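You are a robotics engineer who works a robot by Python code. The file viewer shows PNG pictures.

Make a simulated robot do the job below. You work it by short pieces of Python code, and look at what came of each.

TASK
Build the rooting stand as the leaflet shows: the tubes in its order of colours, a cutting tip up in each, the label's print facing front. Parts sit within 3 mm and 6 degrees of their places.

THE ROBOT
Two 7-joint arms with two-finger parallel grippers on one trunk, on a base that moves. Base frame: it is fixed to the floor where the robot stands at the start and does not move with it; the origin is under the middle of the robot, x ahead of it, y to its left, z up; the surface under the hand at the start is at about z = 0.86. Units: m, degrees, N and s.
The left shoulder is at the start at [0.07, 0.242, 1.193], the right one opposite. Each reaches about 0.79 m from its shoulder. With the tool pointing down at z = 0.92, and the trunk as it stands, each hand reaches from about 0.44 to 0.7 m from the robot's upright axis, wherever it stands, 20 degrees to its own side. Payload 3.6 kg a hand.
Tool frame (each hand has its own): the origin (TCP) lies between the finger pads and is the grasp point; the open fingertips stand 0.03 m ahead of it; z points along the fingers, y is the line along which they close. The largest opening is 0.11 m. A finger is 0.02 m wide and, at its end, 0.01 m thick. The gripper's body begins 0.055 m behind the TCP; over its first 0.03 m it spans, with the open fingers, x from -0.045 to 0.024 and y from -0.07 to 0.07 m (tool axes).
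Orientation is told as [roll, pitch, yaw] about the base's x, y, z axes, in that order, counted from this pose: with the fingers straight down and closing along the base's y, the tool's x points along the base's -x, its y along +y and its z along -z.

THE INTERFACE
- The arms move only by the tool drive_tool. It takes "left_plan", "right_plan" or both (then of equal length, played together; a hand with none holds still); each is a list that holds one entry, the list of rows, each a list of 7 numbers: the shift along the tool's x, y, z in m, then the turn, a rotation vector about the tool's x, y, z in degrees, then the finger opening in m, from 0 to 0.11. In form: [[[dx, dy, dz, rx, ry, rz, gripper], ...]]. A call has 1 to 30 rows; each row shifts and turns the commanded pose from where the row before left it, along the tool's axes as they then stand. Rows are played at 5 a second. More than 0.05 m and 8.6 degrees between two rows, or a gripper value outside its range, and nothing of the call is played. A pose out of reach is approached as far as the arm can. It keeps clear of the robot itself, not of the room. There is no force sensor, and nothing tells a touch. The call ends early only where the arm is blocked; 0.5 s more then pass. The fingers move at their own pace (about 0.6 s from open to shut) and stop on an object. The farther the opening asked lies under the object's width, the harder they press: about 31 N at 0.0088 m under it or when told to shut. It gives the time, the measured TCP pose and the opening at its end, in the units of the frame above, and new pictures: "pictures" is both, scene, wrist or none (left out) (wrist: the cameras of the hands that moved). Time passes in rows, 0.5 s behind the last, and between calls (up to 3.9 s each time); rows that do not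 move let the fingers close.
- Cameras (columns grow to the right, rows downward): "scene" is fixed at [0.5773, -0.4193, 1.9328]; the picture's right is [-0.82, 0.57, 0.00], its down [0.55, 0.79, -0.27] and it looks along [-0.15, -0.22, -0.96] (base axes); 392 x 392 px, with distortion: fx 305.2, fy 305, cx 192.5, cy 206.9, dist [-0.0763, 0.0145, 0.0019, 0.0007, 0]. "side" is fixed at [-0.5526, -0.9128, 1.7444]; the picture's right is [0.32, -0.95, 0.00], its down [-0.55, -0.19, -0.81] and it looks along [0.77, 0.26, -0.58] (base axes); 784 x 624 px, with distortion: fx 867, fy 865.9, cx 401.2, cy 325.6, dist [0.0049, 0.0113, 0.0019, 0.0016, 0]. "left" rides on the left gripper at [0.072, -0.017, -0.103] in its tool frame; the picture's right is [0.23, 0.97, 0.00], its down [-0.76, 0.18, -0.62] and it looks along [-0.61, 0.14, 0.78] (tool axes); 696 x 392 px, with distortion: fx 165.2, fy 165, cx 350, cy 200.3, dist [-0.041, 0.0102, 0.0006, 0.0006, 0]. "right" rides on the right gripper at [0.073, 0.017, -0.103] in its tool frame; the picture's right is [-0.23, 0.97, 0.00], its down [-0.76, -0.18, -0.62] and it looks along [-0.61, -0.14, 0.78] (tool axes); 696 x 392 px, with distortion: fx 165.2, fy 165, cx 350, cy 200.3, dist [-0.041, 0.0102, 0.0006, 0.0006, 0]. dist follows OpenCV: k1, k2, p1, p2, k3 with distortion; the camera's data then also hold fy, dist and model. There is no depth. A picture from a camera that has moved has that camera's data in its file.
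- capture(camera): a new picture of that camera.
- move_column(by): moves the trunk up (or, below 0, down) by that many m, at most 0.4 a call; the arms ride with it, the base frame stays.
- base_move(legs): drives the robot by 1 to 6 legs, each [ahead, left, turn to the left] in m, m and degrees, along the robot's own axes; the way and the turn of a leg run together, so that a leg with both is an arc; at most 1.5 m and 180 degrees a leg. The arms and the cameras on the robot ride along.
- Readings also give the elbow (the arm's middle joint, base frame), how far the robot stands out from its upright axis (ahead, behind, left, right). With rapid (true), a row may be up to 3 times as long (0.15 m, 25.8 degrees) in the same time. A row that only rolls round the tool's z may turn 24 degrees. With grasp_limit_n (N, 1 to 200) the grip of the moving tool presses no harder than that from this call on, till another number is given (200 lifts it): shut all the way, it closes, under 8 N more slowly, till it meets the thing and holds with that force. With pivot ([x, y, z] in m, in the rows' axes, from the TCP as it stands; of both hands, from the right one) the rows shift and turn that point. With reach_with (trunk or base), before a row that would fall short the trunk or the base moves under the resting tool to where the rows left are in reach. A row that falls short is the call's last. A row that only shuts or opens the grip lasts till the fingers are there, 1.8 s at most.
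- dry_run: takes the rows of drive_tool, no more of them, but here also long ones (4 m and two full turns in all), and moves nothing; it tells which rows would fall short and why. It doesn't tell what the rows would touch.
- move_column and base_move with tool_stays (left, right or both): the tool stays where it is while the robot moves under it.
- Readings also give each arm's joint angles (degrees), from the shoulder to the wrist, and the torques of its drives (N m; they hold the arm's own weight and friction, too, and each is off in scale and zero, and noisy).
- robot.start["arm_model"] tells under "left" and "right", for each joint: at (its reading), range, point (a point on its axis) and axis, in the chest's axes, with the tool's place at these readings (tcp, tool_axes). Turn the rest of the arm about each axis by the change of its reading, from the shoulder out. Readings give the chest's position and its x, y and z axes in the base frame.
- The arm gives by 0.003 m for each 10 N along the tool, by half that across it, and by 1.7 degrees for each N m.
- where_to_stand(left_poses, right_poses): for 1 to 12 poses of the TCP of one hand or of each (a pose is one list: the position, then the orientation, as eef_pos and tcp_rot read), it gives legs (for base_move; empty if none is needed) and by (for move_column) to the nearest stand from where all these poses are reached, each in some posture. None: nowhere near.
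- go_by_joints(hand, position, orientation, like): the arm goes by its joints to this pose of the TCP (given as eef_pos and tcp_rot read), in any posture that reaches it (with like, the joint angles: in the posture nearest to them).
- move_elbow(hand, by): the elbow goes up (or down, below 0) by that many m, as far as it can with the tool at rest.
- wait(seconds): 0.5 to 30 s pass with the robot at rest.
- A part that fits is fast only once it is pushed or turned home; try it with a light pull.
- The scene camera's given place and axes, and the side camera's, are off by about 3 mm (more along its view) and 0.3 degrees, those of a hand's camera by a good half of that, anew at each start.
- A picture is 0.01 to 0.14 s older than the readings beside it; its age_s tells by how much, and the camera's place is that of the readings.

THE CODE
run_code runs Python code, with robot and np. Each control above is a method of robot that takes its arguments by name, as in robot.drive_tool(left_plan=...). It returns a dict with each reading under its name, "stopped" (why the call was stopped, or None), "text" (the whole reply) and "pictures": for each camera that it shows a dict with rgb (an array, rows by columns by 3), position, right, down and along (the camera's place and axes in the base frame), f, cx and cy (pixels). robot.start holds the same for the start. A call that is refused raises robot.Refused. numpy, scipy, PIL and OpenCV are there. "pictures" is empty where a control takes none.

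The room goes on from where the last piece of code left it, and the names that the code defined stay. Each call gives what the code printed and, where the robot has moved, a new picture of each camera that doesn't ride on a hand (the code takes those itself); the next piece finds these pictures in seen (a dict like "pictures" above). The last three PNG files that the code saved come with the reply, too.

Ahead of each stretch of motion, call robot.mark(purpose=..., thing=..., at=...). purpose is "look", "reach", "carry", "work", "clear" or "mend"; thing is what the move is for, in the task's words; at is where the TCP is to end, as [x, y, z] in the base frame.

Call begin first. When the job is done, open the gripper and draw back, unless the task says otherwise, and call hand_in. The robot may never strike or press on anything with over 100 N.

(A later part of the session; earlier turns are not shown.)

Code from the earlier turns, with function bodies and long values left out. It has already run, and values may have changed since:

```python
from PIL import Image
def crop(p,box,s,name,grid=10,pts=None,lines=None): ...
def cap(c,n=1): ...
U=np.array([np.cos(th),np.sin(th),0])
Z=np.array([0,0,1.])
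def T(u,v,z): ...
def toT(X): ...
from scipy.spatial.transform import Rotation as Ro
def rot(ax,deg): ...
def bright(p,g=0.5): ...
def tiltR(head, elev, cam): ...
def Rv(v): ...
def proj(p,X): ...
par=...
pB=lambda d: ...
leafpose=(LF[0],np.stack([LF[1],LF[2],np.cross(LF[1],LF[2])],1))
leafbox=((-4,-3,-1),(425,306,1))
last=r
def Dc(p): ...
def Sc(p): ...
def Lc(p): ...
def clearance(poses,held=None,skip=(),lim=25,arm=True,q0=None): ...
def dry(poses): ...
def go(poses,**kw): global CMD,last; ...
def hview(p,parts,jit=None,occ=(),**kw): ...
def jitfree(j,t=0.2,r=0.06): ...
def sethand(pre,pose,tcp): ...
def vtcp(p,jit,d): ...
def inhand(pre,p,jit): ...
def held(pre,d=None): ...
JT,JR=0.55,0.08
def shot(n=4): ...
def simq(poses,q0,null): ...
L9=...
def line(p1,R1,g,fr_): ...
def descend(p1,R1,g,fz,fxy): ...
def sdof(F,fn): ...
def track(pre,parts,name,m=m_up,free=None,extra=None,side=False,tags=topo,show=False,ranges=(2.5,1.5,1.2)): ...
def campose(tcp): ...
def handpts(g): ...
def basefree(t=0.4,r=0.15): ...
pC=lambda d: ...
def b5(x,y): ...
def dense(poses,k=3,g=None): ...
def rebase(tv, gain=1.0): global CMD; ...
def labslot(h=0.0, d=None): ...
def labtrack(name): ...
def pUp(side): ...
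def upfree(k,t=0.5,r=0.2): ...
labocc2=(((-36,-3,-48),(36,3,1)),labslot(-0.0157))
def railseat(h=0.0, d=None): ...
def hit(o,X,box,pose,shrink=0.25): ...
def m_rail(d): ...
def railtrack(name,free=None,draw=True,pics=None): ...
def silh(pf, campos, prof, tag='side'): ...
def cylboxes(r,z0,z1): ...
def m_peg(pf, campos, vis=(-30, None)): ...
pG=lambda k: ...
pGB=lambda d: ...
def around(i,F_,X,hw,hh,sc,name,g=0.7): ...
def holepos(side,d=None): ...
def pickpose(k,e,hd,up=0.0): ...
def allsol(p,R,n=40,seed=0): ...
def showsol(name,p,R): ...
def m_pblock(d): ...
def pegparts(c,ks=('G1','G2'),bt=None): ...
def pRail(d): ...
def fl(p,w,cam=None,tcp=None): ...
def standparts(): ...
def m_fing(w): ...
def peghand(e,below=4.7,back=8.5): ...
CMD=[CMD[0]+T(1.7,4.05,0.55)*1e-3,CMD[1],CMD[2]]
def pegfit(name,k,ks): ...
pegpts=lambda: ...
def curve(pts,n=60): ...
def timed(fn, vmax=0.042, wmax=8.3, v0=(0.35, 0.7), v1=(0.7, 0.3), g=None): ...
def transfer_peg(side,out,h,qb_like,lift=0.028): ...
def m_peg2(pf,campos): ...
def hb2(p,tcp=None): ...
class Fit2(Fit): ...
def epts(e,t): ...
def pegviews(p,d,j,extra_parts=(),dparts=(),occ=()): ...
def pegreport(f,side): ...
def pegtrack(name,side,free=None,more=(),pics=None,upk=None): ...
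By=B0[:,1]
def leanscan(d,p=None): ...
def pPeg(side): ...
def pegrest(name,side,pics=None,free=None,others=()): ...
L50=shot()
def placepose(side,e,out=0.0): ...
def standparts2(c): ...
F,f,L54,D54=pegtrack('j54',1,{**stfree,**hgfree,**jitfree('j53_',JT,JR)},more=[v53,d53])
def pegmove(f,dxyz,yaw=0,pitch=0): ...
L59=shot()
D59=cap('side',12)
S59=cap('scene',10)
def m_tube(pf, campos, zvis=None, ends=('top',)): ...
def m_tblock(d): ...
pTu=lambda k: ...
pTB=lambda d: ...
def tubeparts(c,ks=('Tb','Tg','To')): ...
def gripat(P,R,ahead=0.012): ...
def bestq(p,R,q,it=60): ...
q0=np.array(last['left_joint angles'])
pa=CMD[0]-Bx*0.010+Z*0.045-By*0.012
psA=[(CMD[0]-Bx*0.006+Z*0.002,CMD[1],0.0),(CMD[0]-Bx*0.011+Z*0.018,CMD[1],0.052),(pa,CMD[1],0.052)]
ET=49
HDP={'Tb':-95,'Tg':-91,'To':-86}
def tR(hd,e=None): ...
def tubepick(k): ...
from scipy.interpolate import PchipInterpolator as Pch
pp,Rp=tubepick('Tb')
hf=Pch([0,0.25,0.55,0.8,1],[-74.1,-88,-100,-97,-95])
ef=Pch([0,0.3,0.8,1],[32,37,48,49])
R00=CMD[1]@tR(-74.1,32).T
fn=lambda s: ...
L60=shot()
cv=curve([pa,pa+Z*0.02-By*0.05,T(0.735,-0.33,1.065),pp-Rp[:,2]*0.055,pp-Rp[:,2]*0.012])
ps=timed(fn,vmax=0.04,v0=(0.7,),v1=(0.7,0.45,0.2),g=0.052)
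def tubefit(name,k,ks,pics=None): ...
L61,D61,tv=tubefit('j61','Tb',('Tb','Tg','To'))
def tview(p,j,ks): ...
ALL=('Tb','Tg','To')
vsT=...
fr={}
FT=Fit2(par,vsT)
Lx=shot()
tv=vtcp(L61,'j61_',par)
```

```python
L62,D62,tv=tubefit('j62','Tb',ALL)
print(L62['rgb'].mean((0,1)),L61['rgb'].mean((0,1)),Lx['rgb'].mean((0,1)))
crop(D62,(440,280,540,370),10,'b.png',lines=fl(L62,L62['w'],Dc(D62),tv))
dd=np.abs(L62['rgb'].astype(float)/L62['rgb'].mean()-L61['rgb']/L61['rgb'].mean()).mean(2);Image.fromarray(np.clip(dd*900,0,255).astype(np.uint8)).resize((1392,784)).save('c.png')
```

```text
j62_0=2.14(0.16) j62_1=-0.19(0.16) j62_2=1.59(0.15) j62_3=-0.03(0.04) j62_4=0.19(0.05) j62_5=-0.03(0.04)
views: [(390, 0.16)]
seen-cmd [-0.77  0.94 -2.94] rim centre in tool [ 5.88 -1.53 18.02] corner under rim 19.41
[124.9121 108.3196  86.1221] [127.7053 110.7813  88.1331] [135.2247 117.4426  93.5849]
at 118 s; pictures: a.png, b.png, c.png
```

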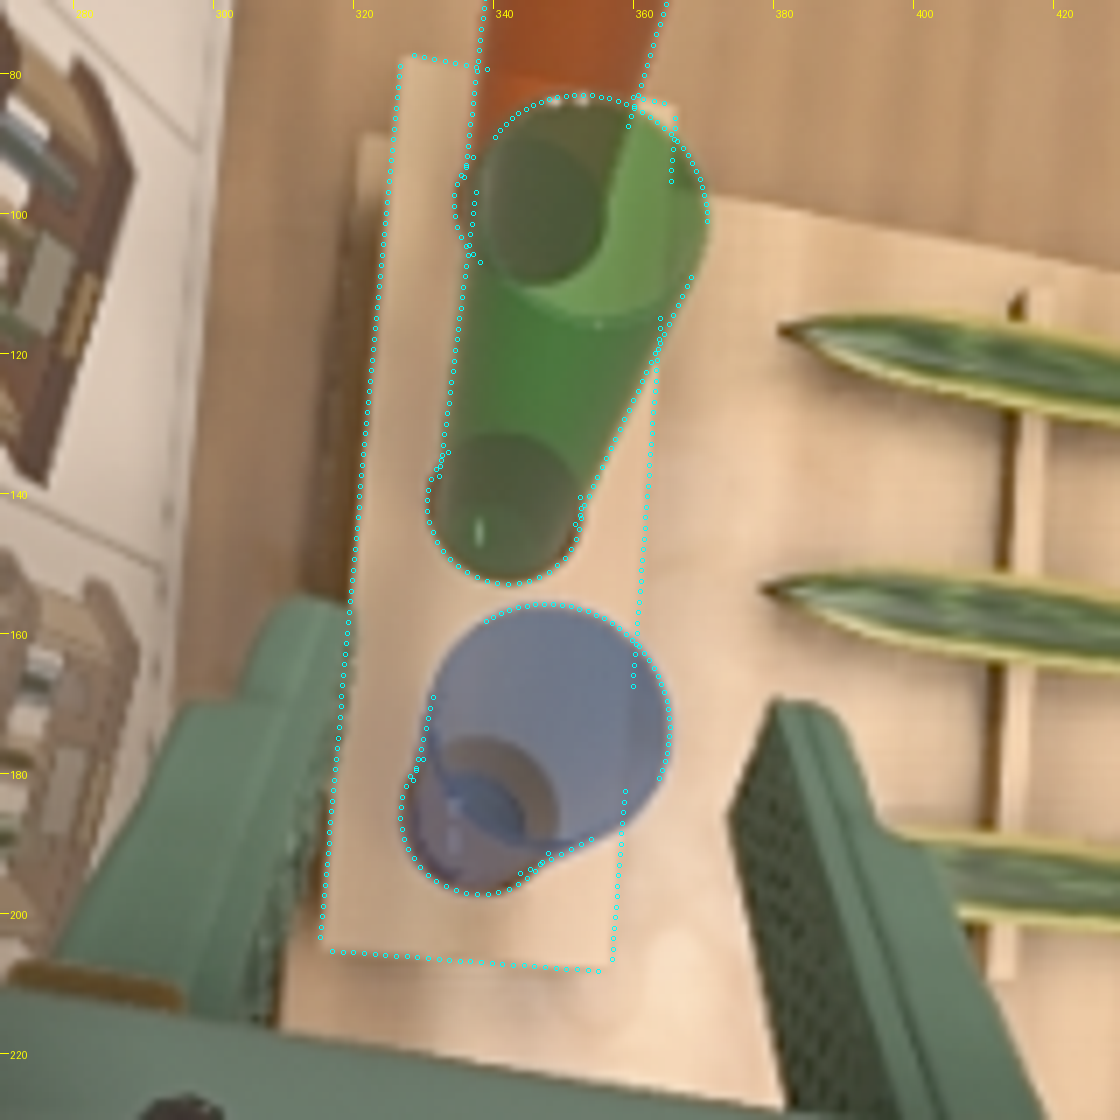

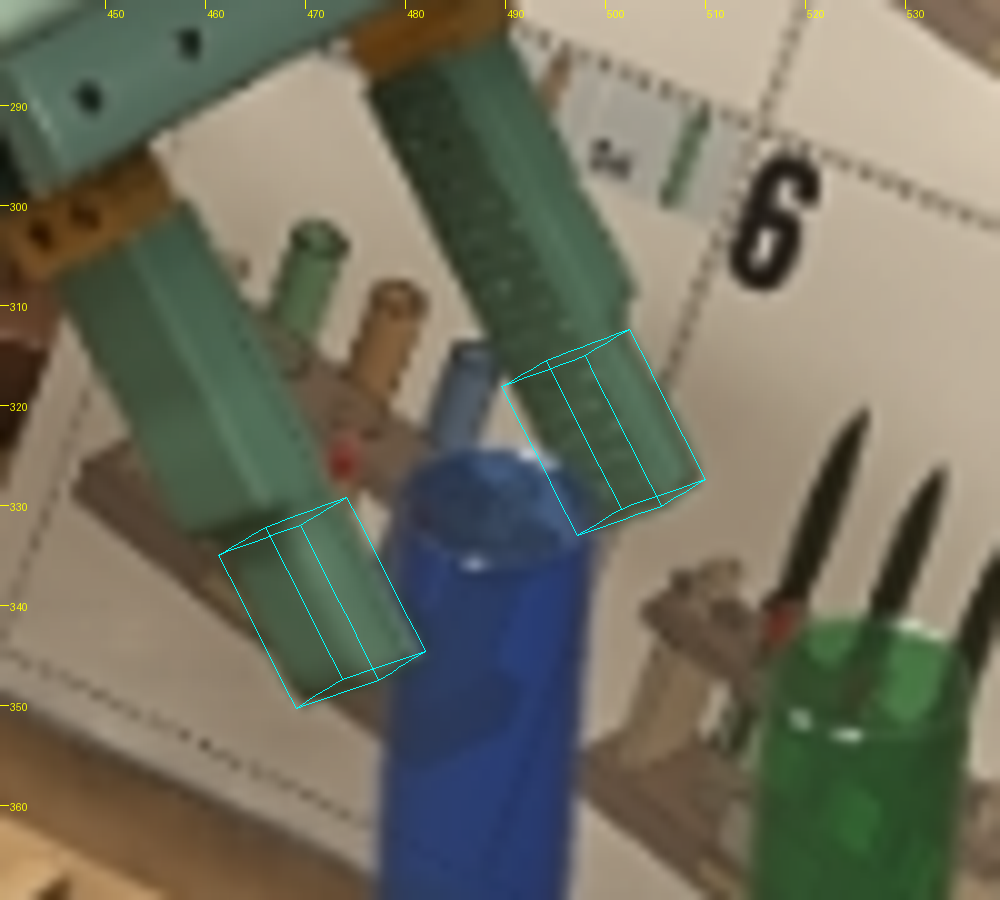

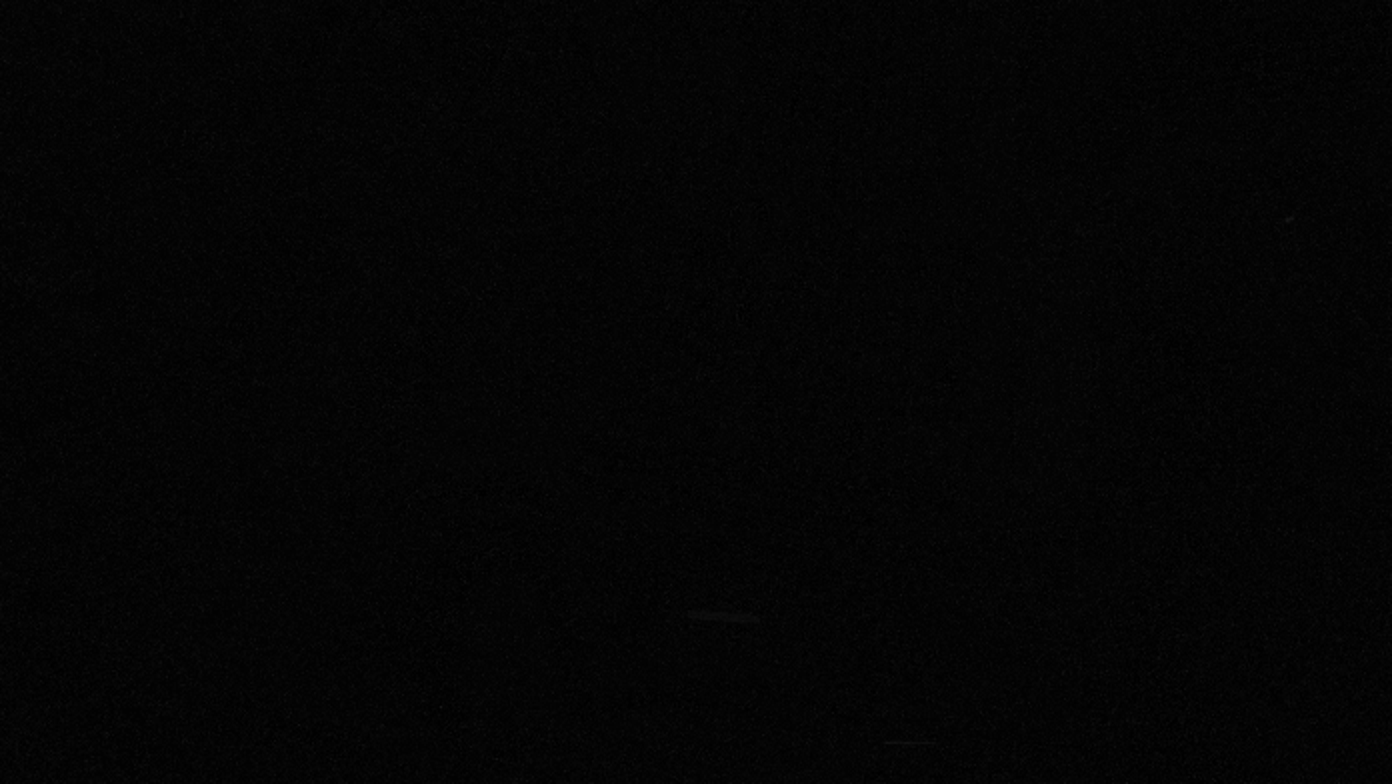

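```python
WANT=np.array([3.9,0,7.9])
def toRim(k,tv,gain=1.0):
    o=tv[1].T@(pTu(k)(par)[0]-tv[0])*1e3;return CMD[0]+tv[1]@(o-WANT)*1e-3*gain
p1=toRim('Tb',tv)
go(line(p1,CMD[1],0.04,[0.45,0.85,1.0])+[(p1,CMD[1],0.0)],grasp_limit_n=12)
L63,D63,tv=tubefit('j63','Tb',('Tg','To'))
```

```text
t=119.5 stopped: None | tcpT [ 695.2 -470.4 1011.5] err [-0.2  0.9 -1.1] [-0.01 -0.08  0.27] w 0.0291 q [-50.6, 104.2, 44.1, 88.7, 135.9, -46.4, 152.2] tq [7.62, 9.74, 10.02, -0.26, 0.37, 0.56, 0.04] el [ 0.58 -0.1   1.23] chest z 1.1963
j63_0=-0.26(0.19) j63_1=-0.37(0.21) j63_2=-0.10(0.16) j63_3=0.02(0.05) j63_4=0.06(0.05) j63_5=-0.01(0.05)
views: [(318, 0.15)]
seen-cmd [-1.48 -0.11 -1.16] rim centre in tool [ 1.9  -0.54  8.51] corner under rim 24.00
at 120 s; pictures: scene, side, a.png, b.png
```

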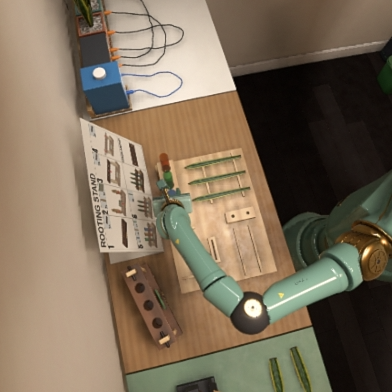

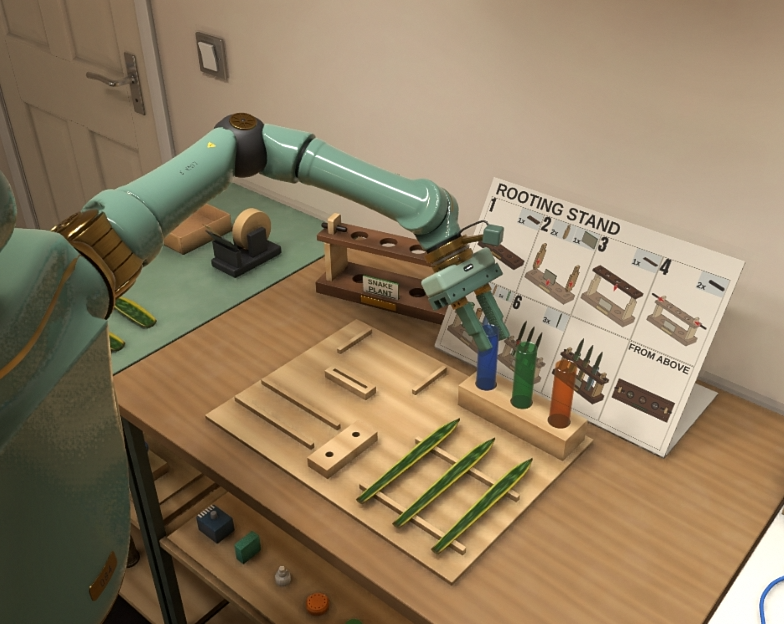

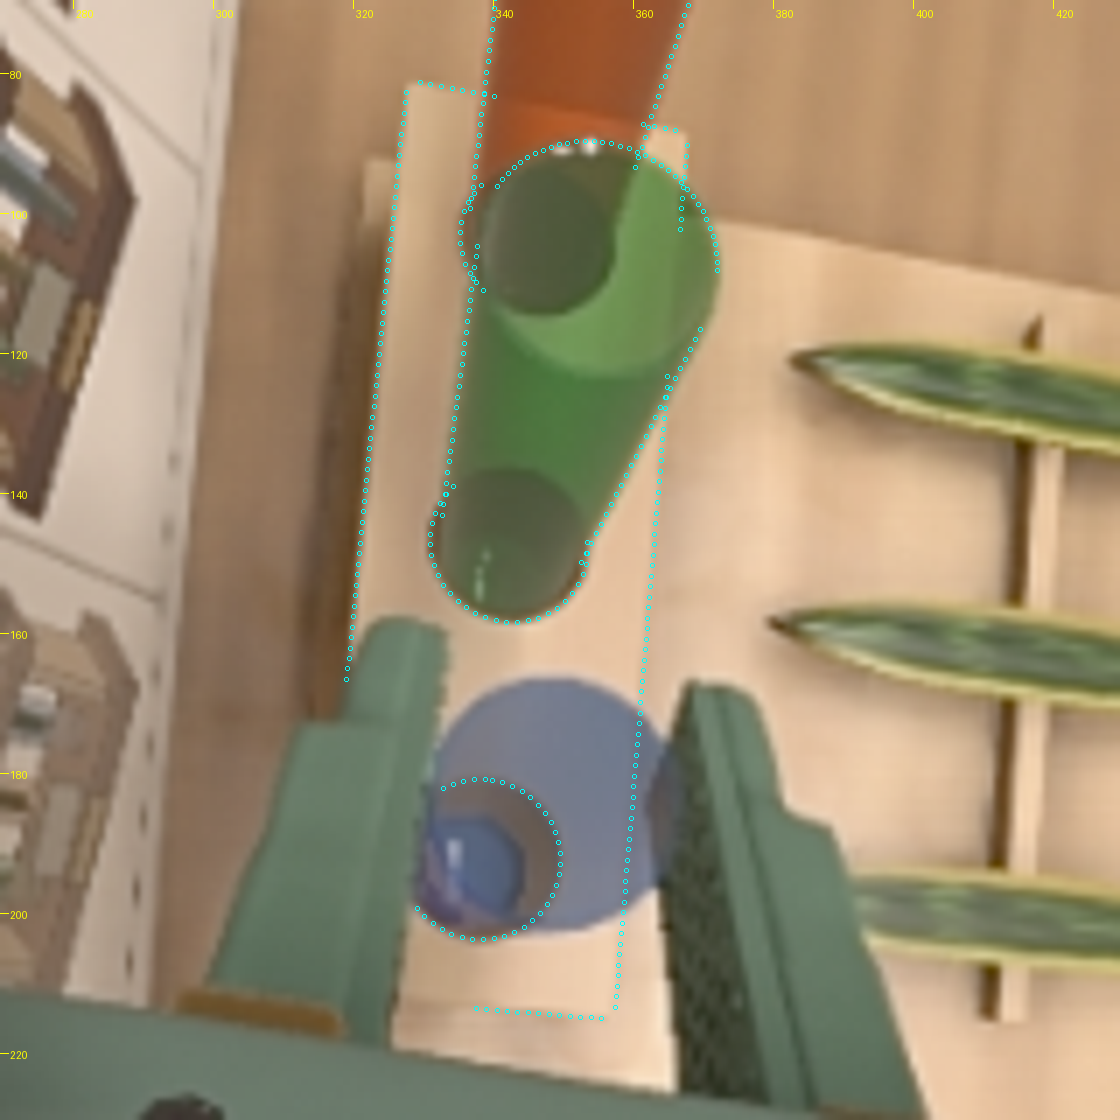

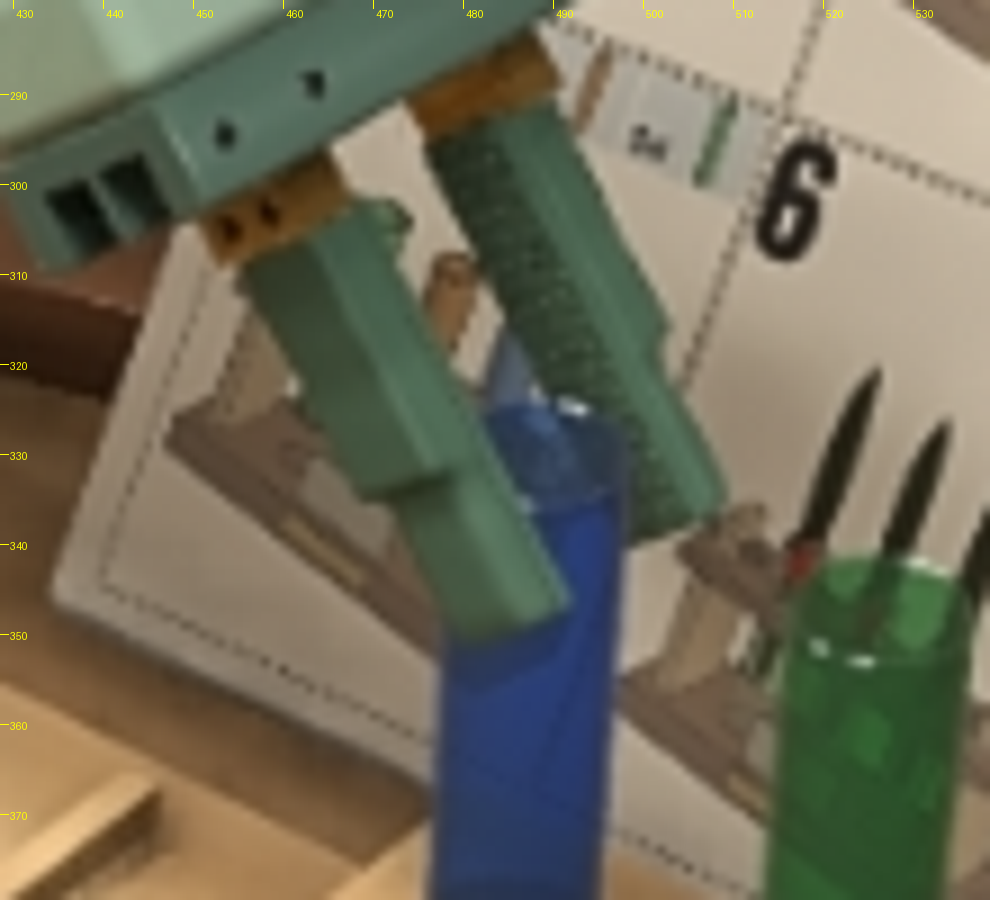

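```python
def settube(k,tv):
    p,R=pTu(k)(par);p=p-tv[1][:,1]*((p-tv[0])@tv[1][:,1]);y=tv[1][:,1];z=Z-y*(Z@y);z/=np.linalg.norm(z)
    sethand('HT',(p,np.stack([np.cross(y,z),y,z],1)),tv)
settube('Tb',tv);print(held('HT'))
tubepts=lambda:(np.array([[14.5*np.cos(a),14.5*np.sin(a),z] for a in np.linspace(0,6.28,12,endpoint=False) for z in np.linspace(-140,0,12)])@held('HT')[1].T+held('HT')[0]*1e3)
def railhole(i): p,R=pRail(par);return p+R[:,0]*i*par['hp']*1e-3
def basehole(i): p,R=pB(par);return p+R[:,0]*i*par['hp']*1e-3
def carrytube(k,i,vias,hds,h=0.013,lift=0.05):
    t,Rh=held('HT');p0=CMD[0]+CMD[1]@t
    pe=railhole(i)+Z*(0.14+h)
    cv=curve([p0,p0+Z*lift*0.6,p0+Z*(lift+0.02)]+vias+[pe-By*0.075+Z*0.012,pe-By*0.012+Z*0.012,pe])
    R00=CMD[1]@tR(HDP[k]).T;hf=Pch(*hds)
    def fn(s):
        R=Rv(Ro.from_matrix(R00).as_rotvec()*(1-s))@tR(float(hf(s)));return cv(s)-R@t,R
    return timed(fn,vmax=0.036,v0=(0.2,0.45,0.75),v1=(0.7,0.45,0.2),g=0.0)
q0=np.array(last['left_joint angles'])
ps=carrytube('Tb',1,[T(0.715,-0.39,1.11)],([0,0.25,0.5,0.75,1],[-95,-95,-102,-96,-87]))
for p,R,g in ps:print((toT(p+R@held('HT')[0])*1e3).round(0))
clearance(dense(ps),held=tubepts(),lim=30,skip=('Tb',));print([simq(ps,q0,nl) for nl in(0,0.03)]);r=dry(ps)
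```

```text
(array([ 0.0019, -0.    ,  0.0085]), array([[-0.7563, -0.    ,  0.6543],
       [-0.    ,  1.    , -0.    ],
       [-0.6543, -0.    , -0.7563]]))
[ 695. -478. 1014.]
[ 695. -478. 1029.]
[ 696. -475. 1053.]
[ 700. -456. 1079.]
[ 707. -428. 1094.]
[ 716. -397. 1104.]
[ 726. -367. 1112.]
[ 738. -337. 1119.]
[ 751. -307. 1125.]
[ 767. -278. 1130.]
[ 786. -252. 1135.]
[ 811. -231. 1137.]
[ 832. -220. 1136.]
[ 845. -215. 1131.]
[ 850. -213. 1127.]
rows 45 near: {('held', 'table'): (9.6, 0), ('held', 'tray'): (3.1, 0), ('held', 'tblock'): (-24.0, 4), ('held', 'rail'): (13.2, 44), ('held', 'upRt'): (27.8, 38), ('held', 'pegR'): (10.8, 44)}
 min margin 9, max err 0.0000, end q [ -13.   92.   38.   44.  152. -107.  147.]
[(array([ -29.,   92.,   56.,   44.,  151., -109.,  148.]), 11, np.float64(0.0001), array([ 0.56, -0.04,  1.21])), (array([ -20.,   92.,   45.,   44.,  152., -108.,  147.]), 9, np.float64(0.0), array([ 0.56, -0.04,  1.21]))]
dry: every row is in reach
at 120 s; pictures: scene, side
```

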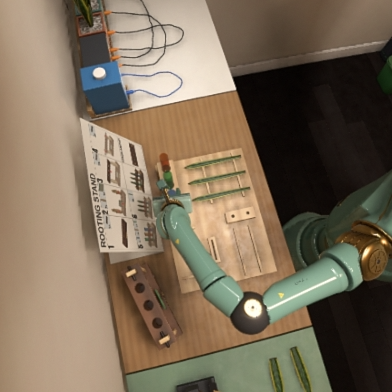

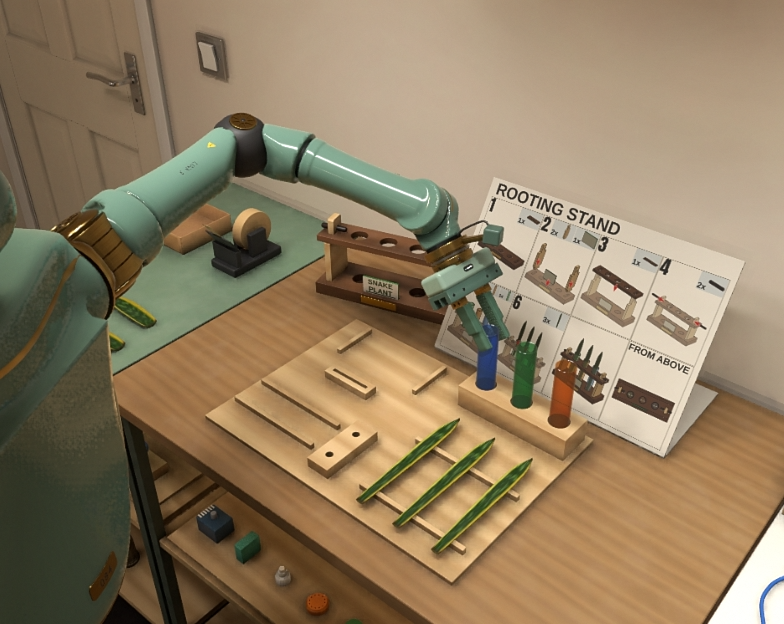

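```python
def carrytube(k,i,vias,hds,h=0.013):
    t,Rh=held('HT');p0=CMD[0]+CMD[1]@t+Z*0.058
    pe=railhole(i)+Z*(0.14+h)
    cv=curve([p0,p0+Z*0.035]+vias+[pe-By*0.075+Z*0.012,pe-By*0.012+Z*0.012,pe])
    R00=CMD[1]@tR(HDP[k]).T;hf=Pch(*hds)
    def fn(s):
        R=Rv(Ro.from_matrix(R00).as_rotvec()*(1-s))@tR(float(hf(s)));return cv(s)-R@t,R
    return [(CMD[0]+Z*z,CMD[1],0.0) for z in(0.005,0.018,0.037,0.058)]+timed(fn,vmax=0.036,v0=(0.7,),v1=(0.7,0.45,0.2),g=0.0)
ps=carrytube('Tb',1,[T(0.715,-0.39,1.115)],([0,0.3,0.6,1],[-95,-102,-96,-84]))
clearance(dense(ps),held=tubepts(),lim=30,skip=('Tb',));print([simq(ps,q0,nl) for nl in(0,0.03)]);r=dry(ps)
if 'every row' in r['text']:
    robot.mark(purpose='carry',thing='blue tube',at=[float(x) for x in ps[-1][0]-Z*0.12])
    go(ps);L64=shot();D64=cap('side',8)
    crop(bright(L64,0.6),(270,110,420,240),8,'a.png');crop(D64,(370,130,470,310),7,'b.png')
```

```text
rows 48 near: {('held', 'table'): (9.1, 0), ('held', 'tray'): (2.6, 0), ('held', 'tblock'): (-23.5, 1), ('held', 'rail'): (13.2, 47), ('held', 'pegR'): (10.7, 47), ('held', 'upRt'): (27.9, 41)}
 min margin 7, max err 0.0000, end q [  -9.   89.   40.   49.  145. -107.  152.]
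[(array([ -27.,   89.,   57.,   49.,  146., -107.,  152.]), 9, np.float64(0.0002), array([ 0.56, -0.03,  1.2 ])), (array([ -17.,   89.,   47.,   49.,  145., -107.,  152.]), 7, np.float64(0.0), array([ 0.56, -0.03,  1.2 ]))]
dry: every row is in reach
t=123.3 stopped: None | tcpT [ 849.  -206.8 1135.1] err [-0.6 -0.4  2.7] [-0.02  0.23  0.  ] w 0.029 q [-20.8, 89.4, 51.5, 48.7, 145.6, -107.3, 152.2] tq [4.05, 23.62, 7.57, 2.32, 0.64, 0.65, 0.04] el [ 0.56 -0.03  1.2 ] chest z 1.1963
at 123 s; pictures: scene, side, a.png, b.png
```

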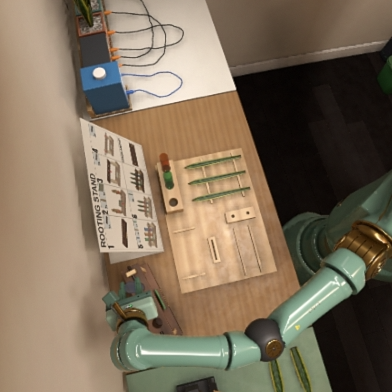

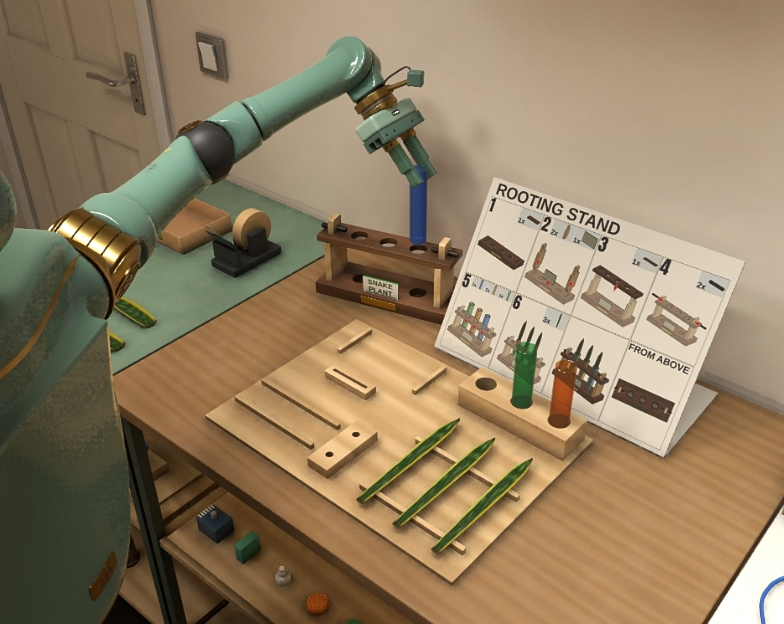

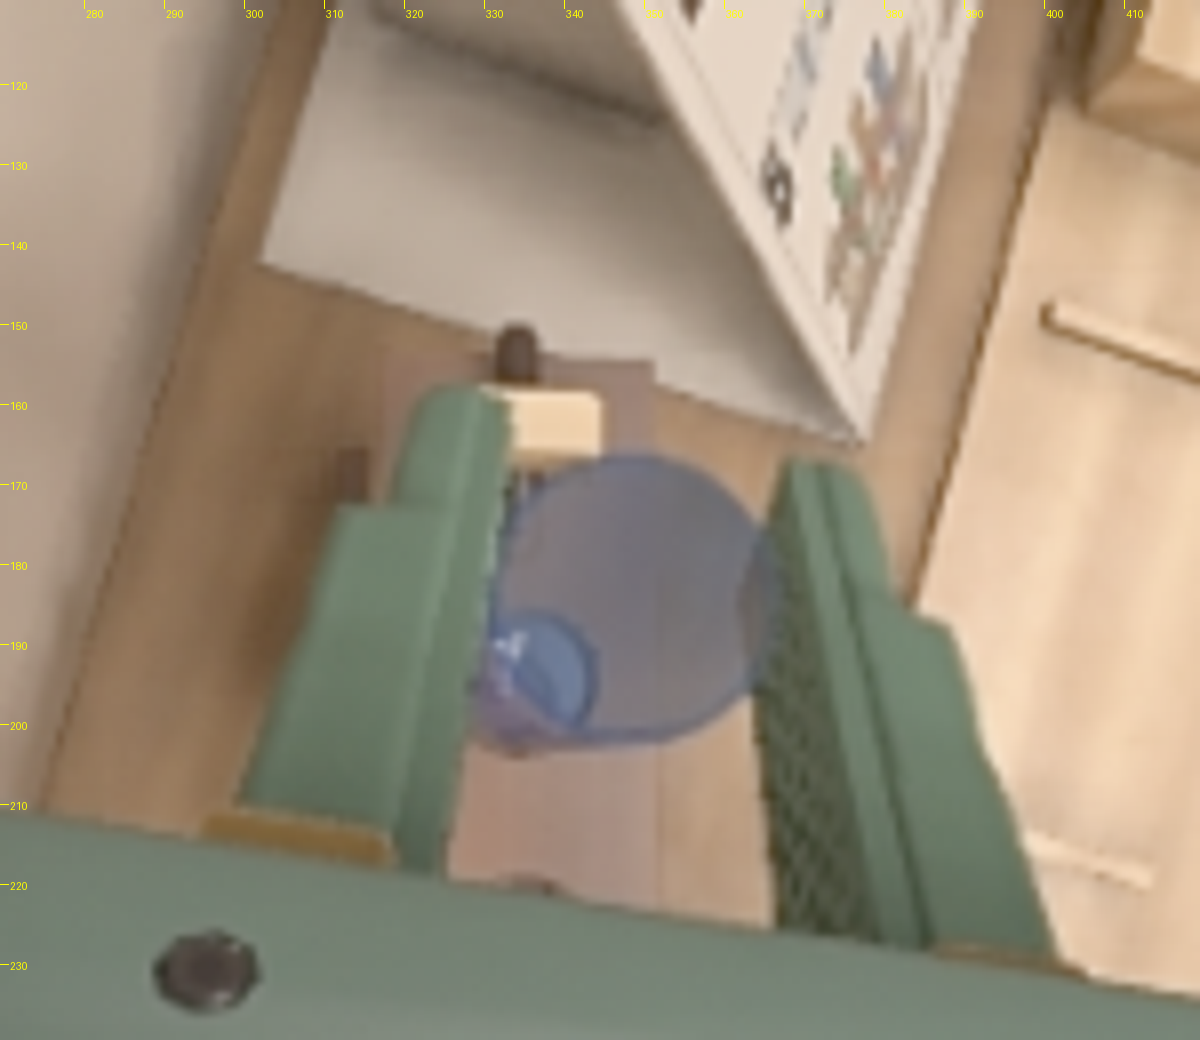

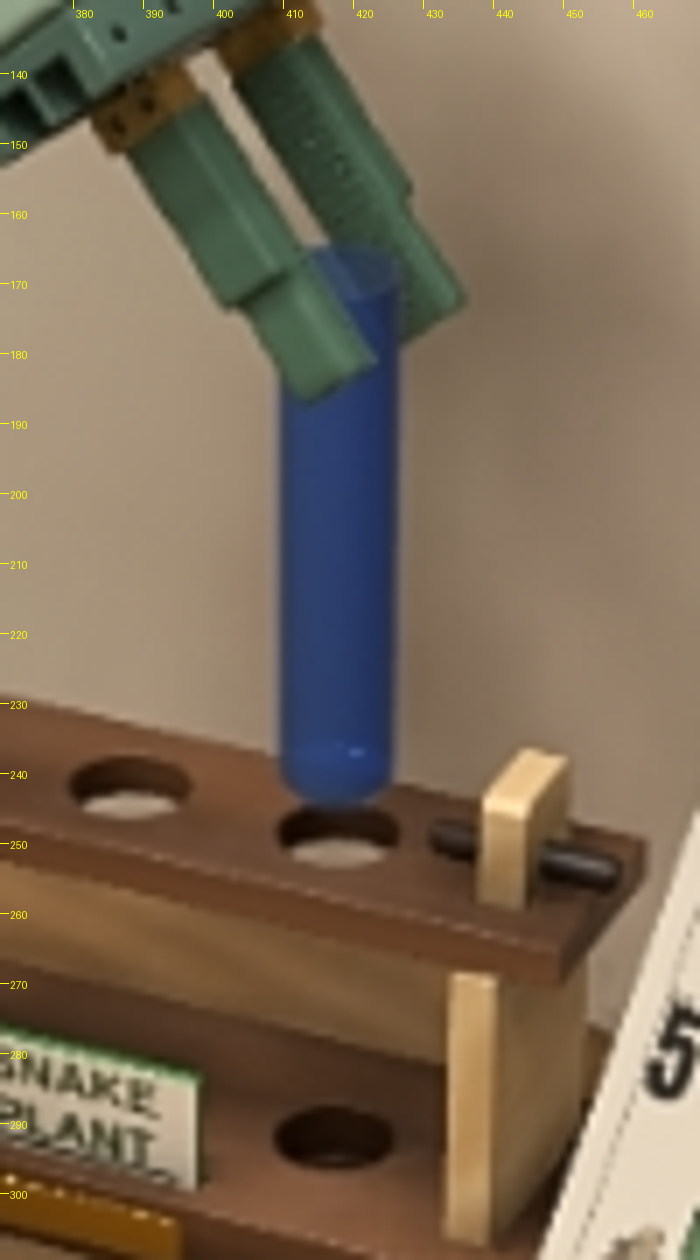

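```python
def allstand(c): return standparts()+[(m_peg2(pPeg(s),c['position']),pPeg(s),None) for s in(-1,1)]
PLACED=[]
def pTin(k):
    i={'Tb':1,'To':0,'Tg':-1}[k]
    def f(d):
        p,R=pB(d);Rt=R@Rv(np.radians([d[k+'Pa'],d[k+'Pb'],0]));return p+R@np.array([i*d['hp']+d[k+'Px'],d[k+'Py'],0])*1e-3+Rt[:,2]*d[k+'Ph']*1e-3,Rt
    return f
for k in ALL:par.update({k+'Px':0.,k+'Py':0.,k+'Pa':0.,k+'Pb':0.,k+'Ph':124.})
def placedparts(c):return [(m_tube(pTin(k),c['position'],-120),pTin(k),None) for k in PLACED]
def tubetrack(name,i,free=None,pics=None,ends=('top','bot'),draw=True):
    p,d=pics or (shot(),cap('side',8));j=name+'_';H=hb2(p);f=inhand('HT',p,j);oc=[labocc2,(leafbox,leafpose)]
    v=hview(p,[(m_tube(f,Lc(p)['position'],ends=('top',)),f,None)]+allstand(Lc(p))+placedparts(Lc(p)),j,minc=0.02,gfull=0.08);v['occ']=H[:3]+H[4:]+oc
    vd=dict(p=d,cam='D',parts=[(m_tube(f,Dc(d)['position'],-130,ends=ends),f,None)]+allstand(Dc(d))+placedparts(Dc(d)),occ=H+oc,w=1.3)
    F=Fit2(par,[v,vd]);F.run({**jitfree(j,0.9,0.1),**(free or {})},ranges=(2.5,1.5,1.2),show=False)
    print(' '.join('%s=%.2f(%.2f)'%(k,par[k],F.sd[k]) for k in F.names),[(len(r),round(float(np.median(np.abs(r))),2)) for r in F.res(par,True) if len(r)])
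    pt,Rt=f(par);B=pB(par)[1];foot=pt-Rt[:,2]*par['tL']*1e-3;tv=vtcp(p,j,par)
    at=lambda h:pt+Rt[:,2]*((h[2]-pt[2])/Rt[2,2])-h
    print('foot-railhole',(B.T@(foot-railhole(i))*1e3).round(2),'foot-basehole',(B.T@(foot-basehole(i))*1e3).round(2),'axis at rail',(B.T@at(railhole(i))*1e3)[:2].round(2),'lean',np.degrees(B.T@Rt[:,2])[:2].round(2),'rim z %.1f'%(pt[2]*1e3))
    c=tv[0]+tv[1]@np.array([-9.6,0,30.3])*1e-3;print('seen-cmd',(B.T@(tv[0]-CMD[0])*1e3).round(2),'finger corner over rail %.1f'%((c-railhole(i))[2]*1e3))
    if draw:
        F.draw(0,(285,120,405,235),9,'a.png',g=0.6);uv=proj(Dc(d),np.array([pt,basehole(i)])).astype(int);F.draw(1,(uv[1,0]-55,uv[0,1]-15,uv[1,0]+55,uv[1,1]+20),8,'b.png')
    return F,f,p,d
par.update(tb=12.5,PRc=0.,PRp=0.,PRy=0.,PRz=-0.4)
htfree=lambda:{'HTx':(None,0.5),'HTz':(None,0.5),'HTy':(0,0.3),'HTa':(0,0.3),'HTb':(0,0.6),'HTc':(0,0.3)}
F,f,_,_=tubetrack('j64',1,{**htfree(),'tb':(None,2),'tL':(140,0.6),'PRx':(None,1),'TRx':(None,0.4),'TRy':(None,0.4)},pics=(L64,D64))
```

```text
j64_0=0.50(0.43) j64_1=0.01(0.34) j64_2=0.58(0.43) j64_3=-0.08(0.07) j64_4=0.06(0.08) j64_5=-0.01(0.09) HTx=1.79(0.19) HTz=7.77(0.36) HTy=0.00(0.13) HTa=0.26(0.28) HTb=0.01(0.21) HTc=0.22(0.28) tb=11.97(1.00) tL=139.65(0.54) PRx=0.02(0.16) TRx=-0.22(0.09) TRy=-0.12(0.10) [(101, 0.18), (746, 0.14)]
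foot-railhole [ 0.5  -2.29 15.03] foot-basehole [  0.84  -2.51 106.96] axis at rail [ 0.53 -2.26] lean [-0.13 -0.09] rim z 1128.9
seen-cmd [ 0.49 -2.67  1.2 ] finger corner over rail 130.2
at 123 s; pictures: a.png, b.png
```

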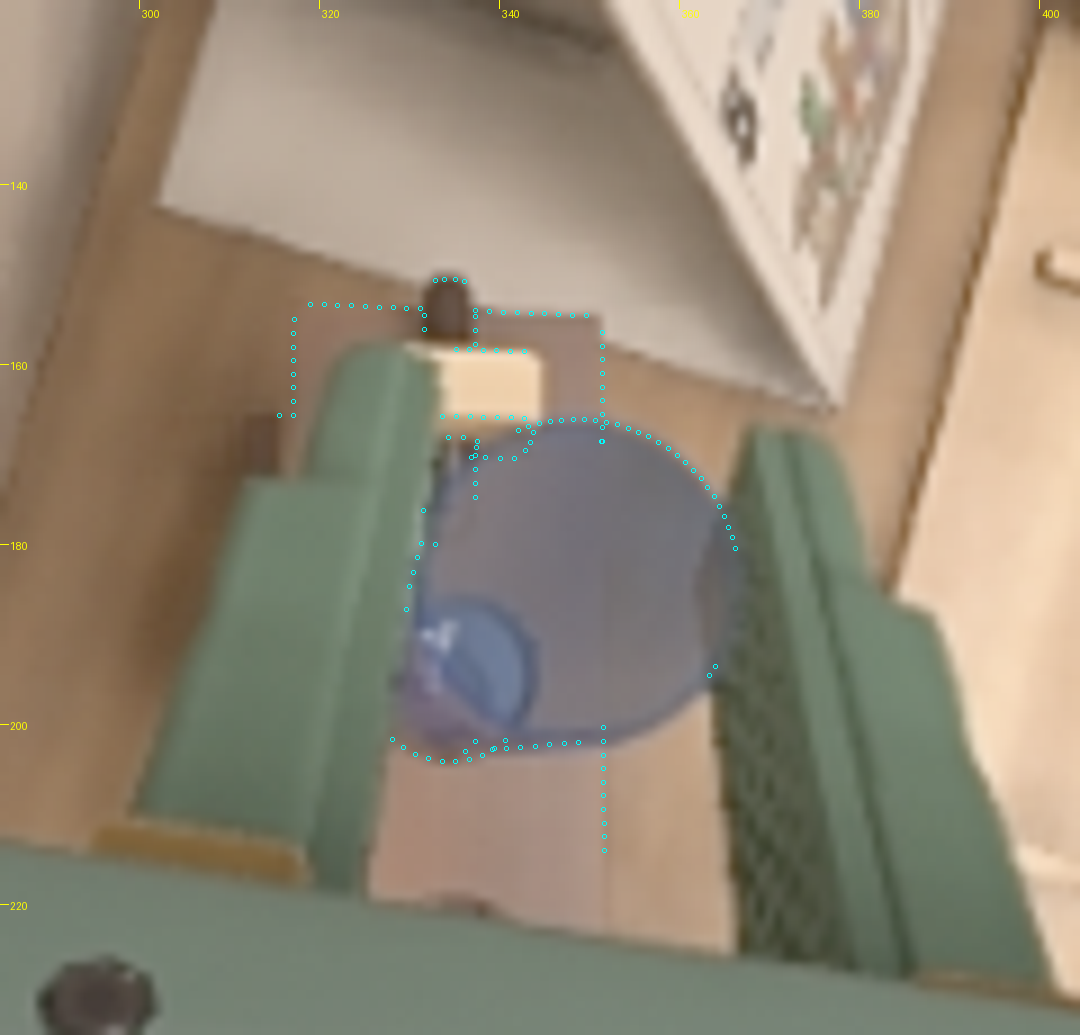

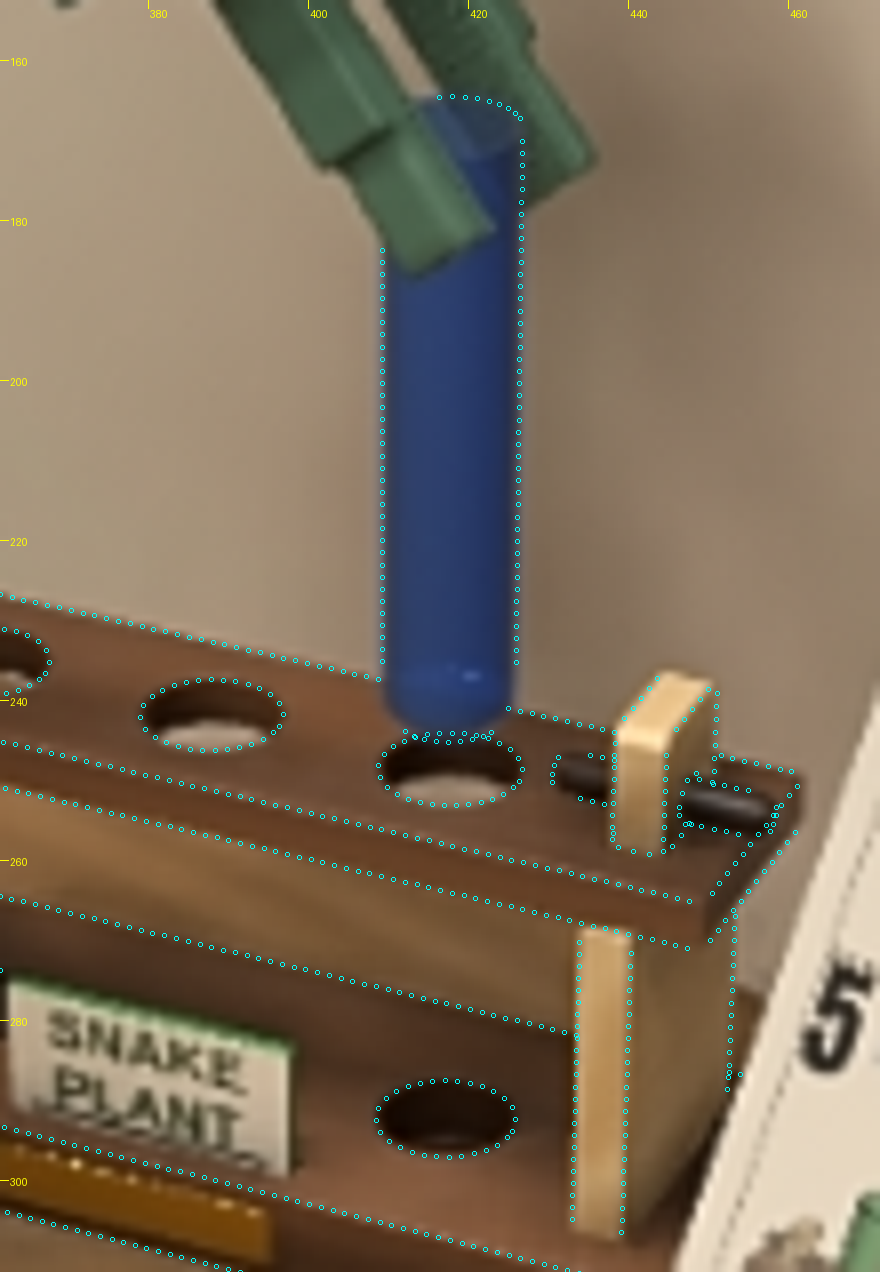

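```python
B0=pB(par)[1];Bx=B0[:,0];By=B0[:,1]
p1=CMD[0]+B0@np.array([-0.5,1.9,-45])*1e-3
go(descend(p1,CMD[1],0.0,[0.08,0.22,0.42,0.68,0.9,1.0],[0.6,1,1,1,1,1]))
F,f,L65,D65=tubetrack('j65',1,{'TRx':(None,1),'TRy':(None,0.6),'ULb':(None,0.6),'URb':(None,0.6),'HTb':(None,0.4)})
```

```text
t=124.7 stopped: None | tcpT [ 851.4 -204.7 1087.3] err [ 0.1  0.7 -0.1] [-0.02  0.23  0.  ] w 0.029 q [-23.1, 86.8, 46.5, 49.6, 145.8, -99.5, 144.9] tq [3.59, 23.31, 8.06, 2.11, 0.62, 0.6, 0.03] el [ 0.56 -0.03  1.19] chest z 1.1963
j65_0=0.89(0.37) j65_1=-0.28(0.30) j65_2=0.06(0.22) j65_3=-0.08(0.07) j65_4=0.04(0.09) j65_5=0.03(0.09) TRx=-0.16(0.11) TRy=-0.09(0.10) ULb=0.16(0.05) URb=0.13(0.04) HTb=-0.22(0.13) [(153, 0.24), (727, 0.15)]
foot-railhole [ -0.79   1.51 -32.39] foot-basehole [-0.57  1.32 59.53] axis at rail [-0.73  1.43] lean [ 0.09 -0.14] rim z 1081.4
seen-cmd [ 0.14 -0.85 -1.22] finger corner over rail 82.8
at 125 s; pictures: scene, side, a.png, b.png
```

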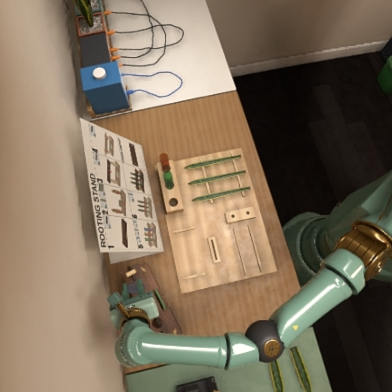

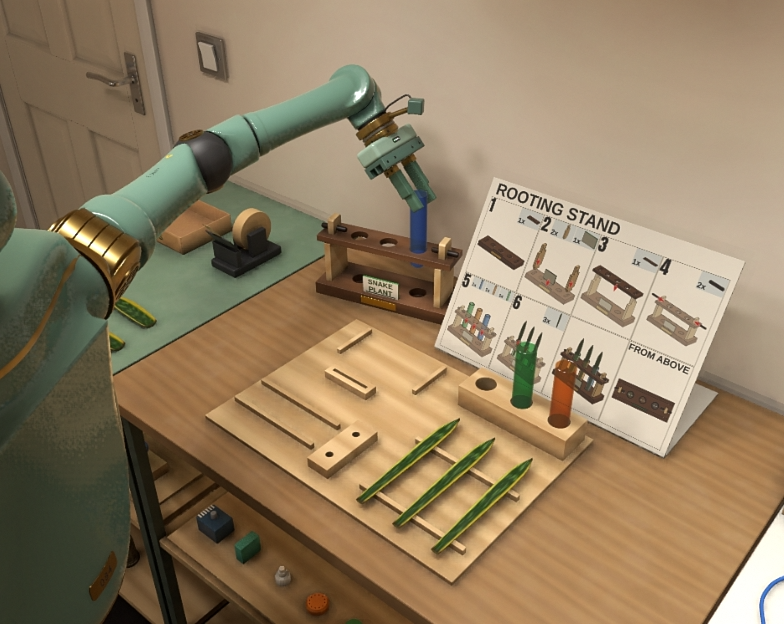

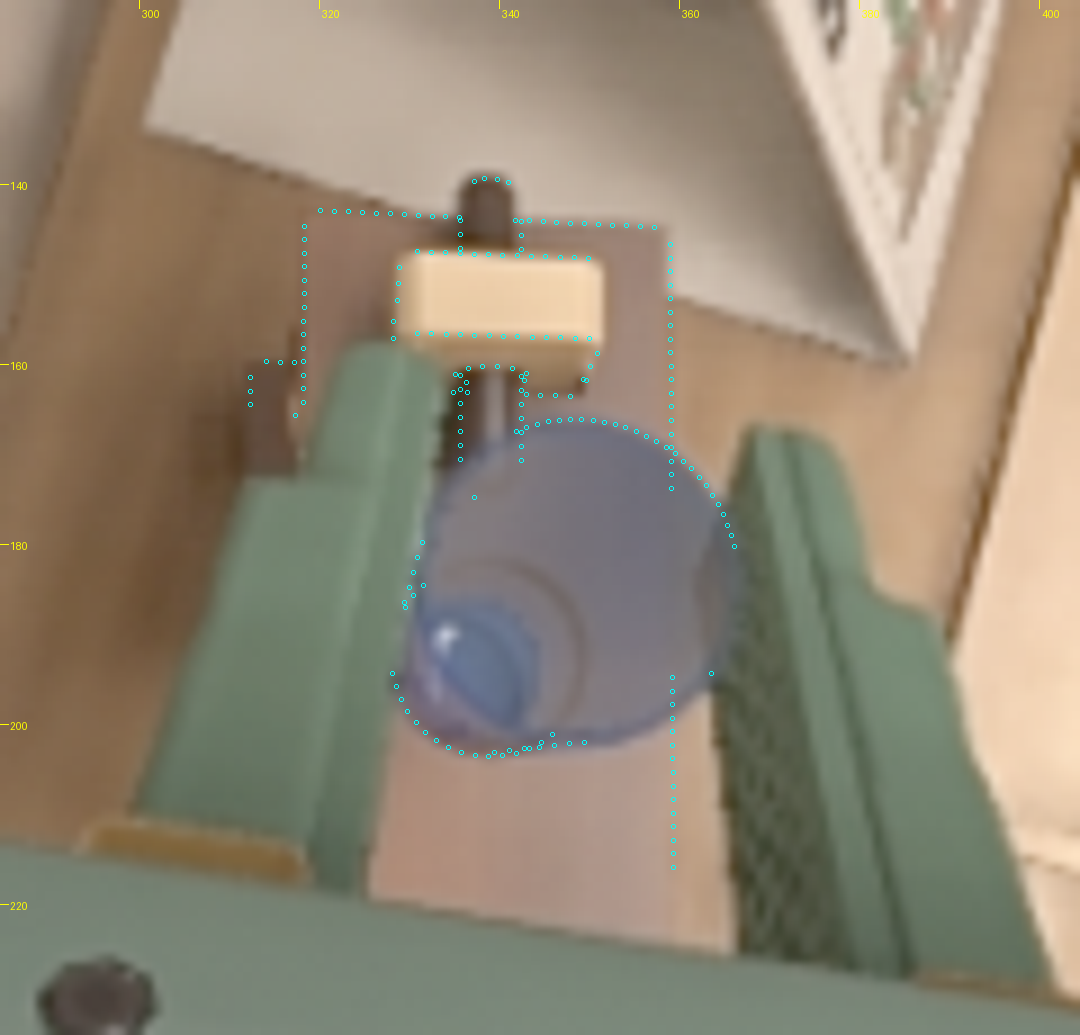

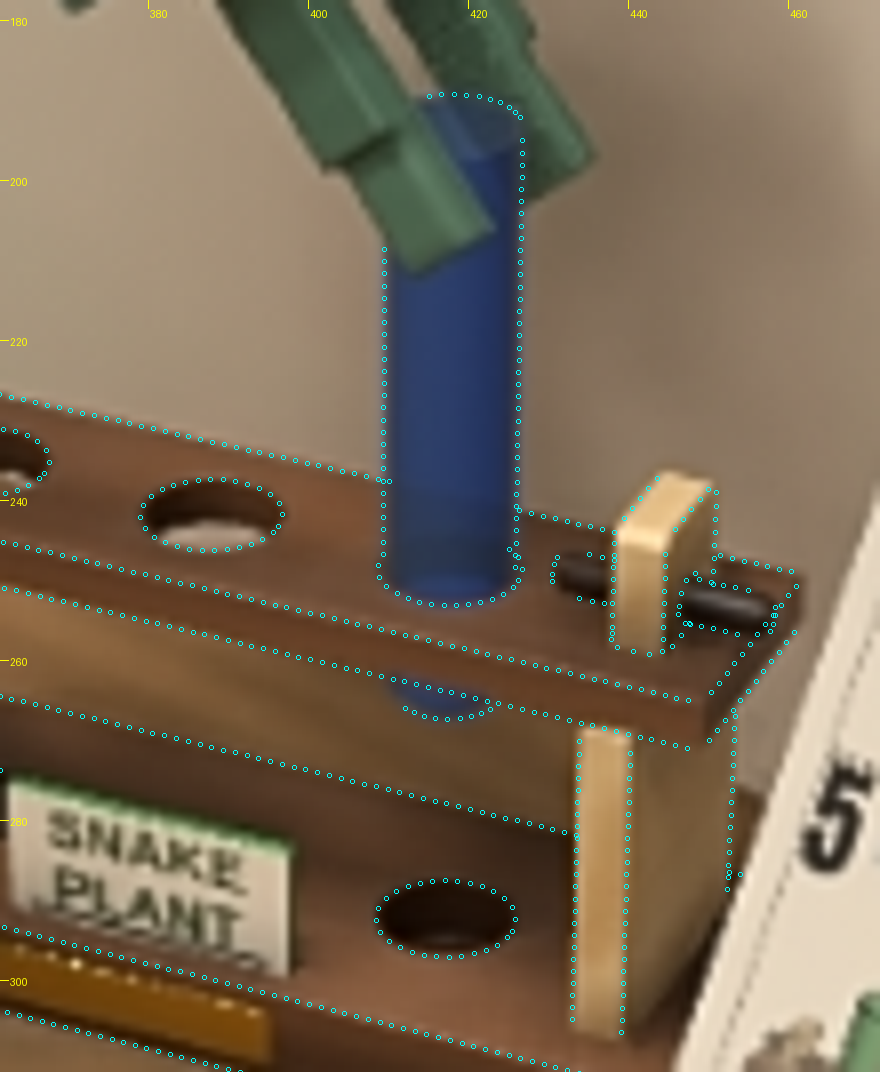

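```python
p1=CMD[0]+B0@np.array([0.5,-1.2,-67])*1e-3
go(descend(p1,CMD[1],0.0,[0.1,0.3,0.55,0.75,0.88,0.96,1.0],[0.5,1,1,1,1,1,1]))
F,f,L66,D66=tubetrack('j66',1,{'TRx':(None,1),'TRy':(None,0.6),'ULb':(None,0.6),'URb':(None,0.6),'HTb':(None,0.4)},ends=('top',))
```

```text
t=126.4 stopped: None | tcpT [ 850.  -204.3 1019.7] err [-0.3  2.  -0.7] [-0.12  0.14  0.07] w 0.029 q [-25.2, 84.6, 35.6, 50.5, 149.2, -87.5, 133.9] tq [3.85, 22.77, 8.48, 1.41, 0.66, 0.39, 0.03] el [ 0.55 -0.02  1.17] chest z 1.1963
j66_0=1.00(0.26) j66_1=-0.82(0.27) j66_2=1.73(0.25) j66_3=0.03(0.08) j66_4=0.09(0.08) j66_5=0.03(0.09) TRx=0.02(0.10) TRy=-0.28(0.08) ULb=0.15(0.05) URb=0.09(0.04) HTb=0.19(0.17) [(212, 0.25), (683, 0.16)]
foot-railhole [ -0.42   0.32 -98.36] foot-basehole [-0.06 -0.06 -6.44] axis at rail [-1.02  0.36] lean [-0.35  0.02] rim z 1015.5
seen-cmd [-0.94 -0.63 -0.2 ] finger corner over rail 16.8
at 126 s; pictures: scene, side, a.png, b.png
```

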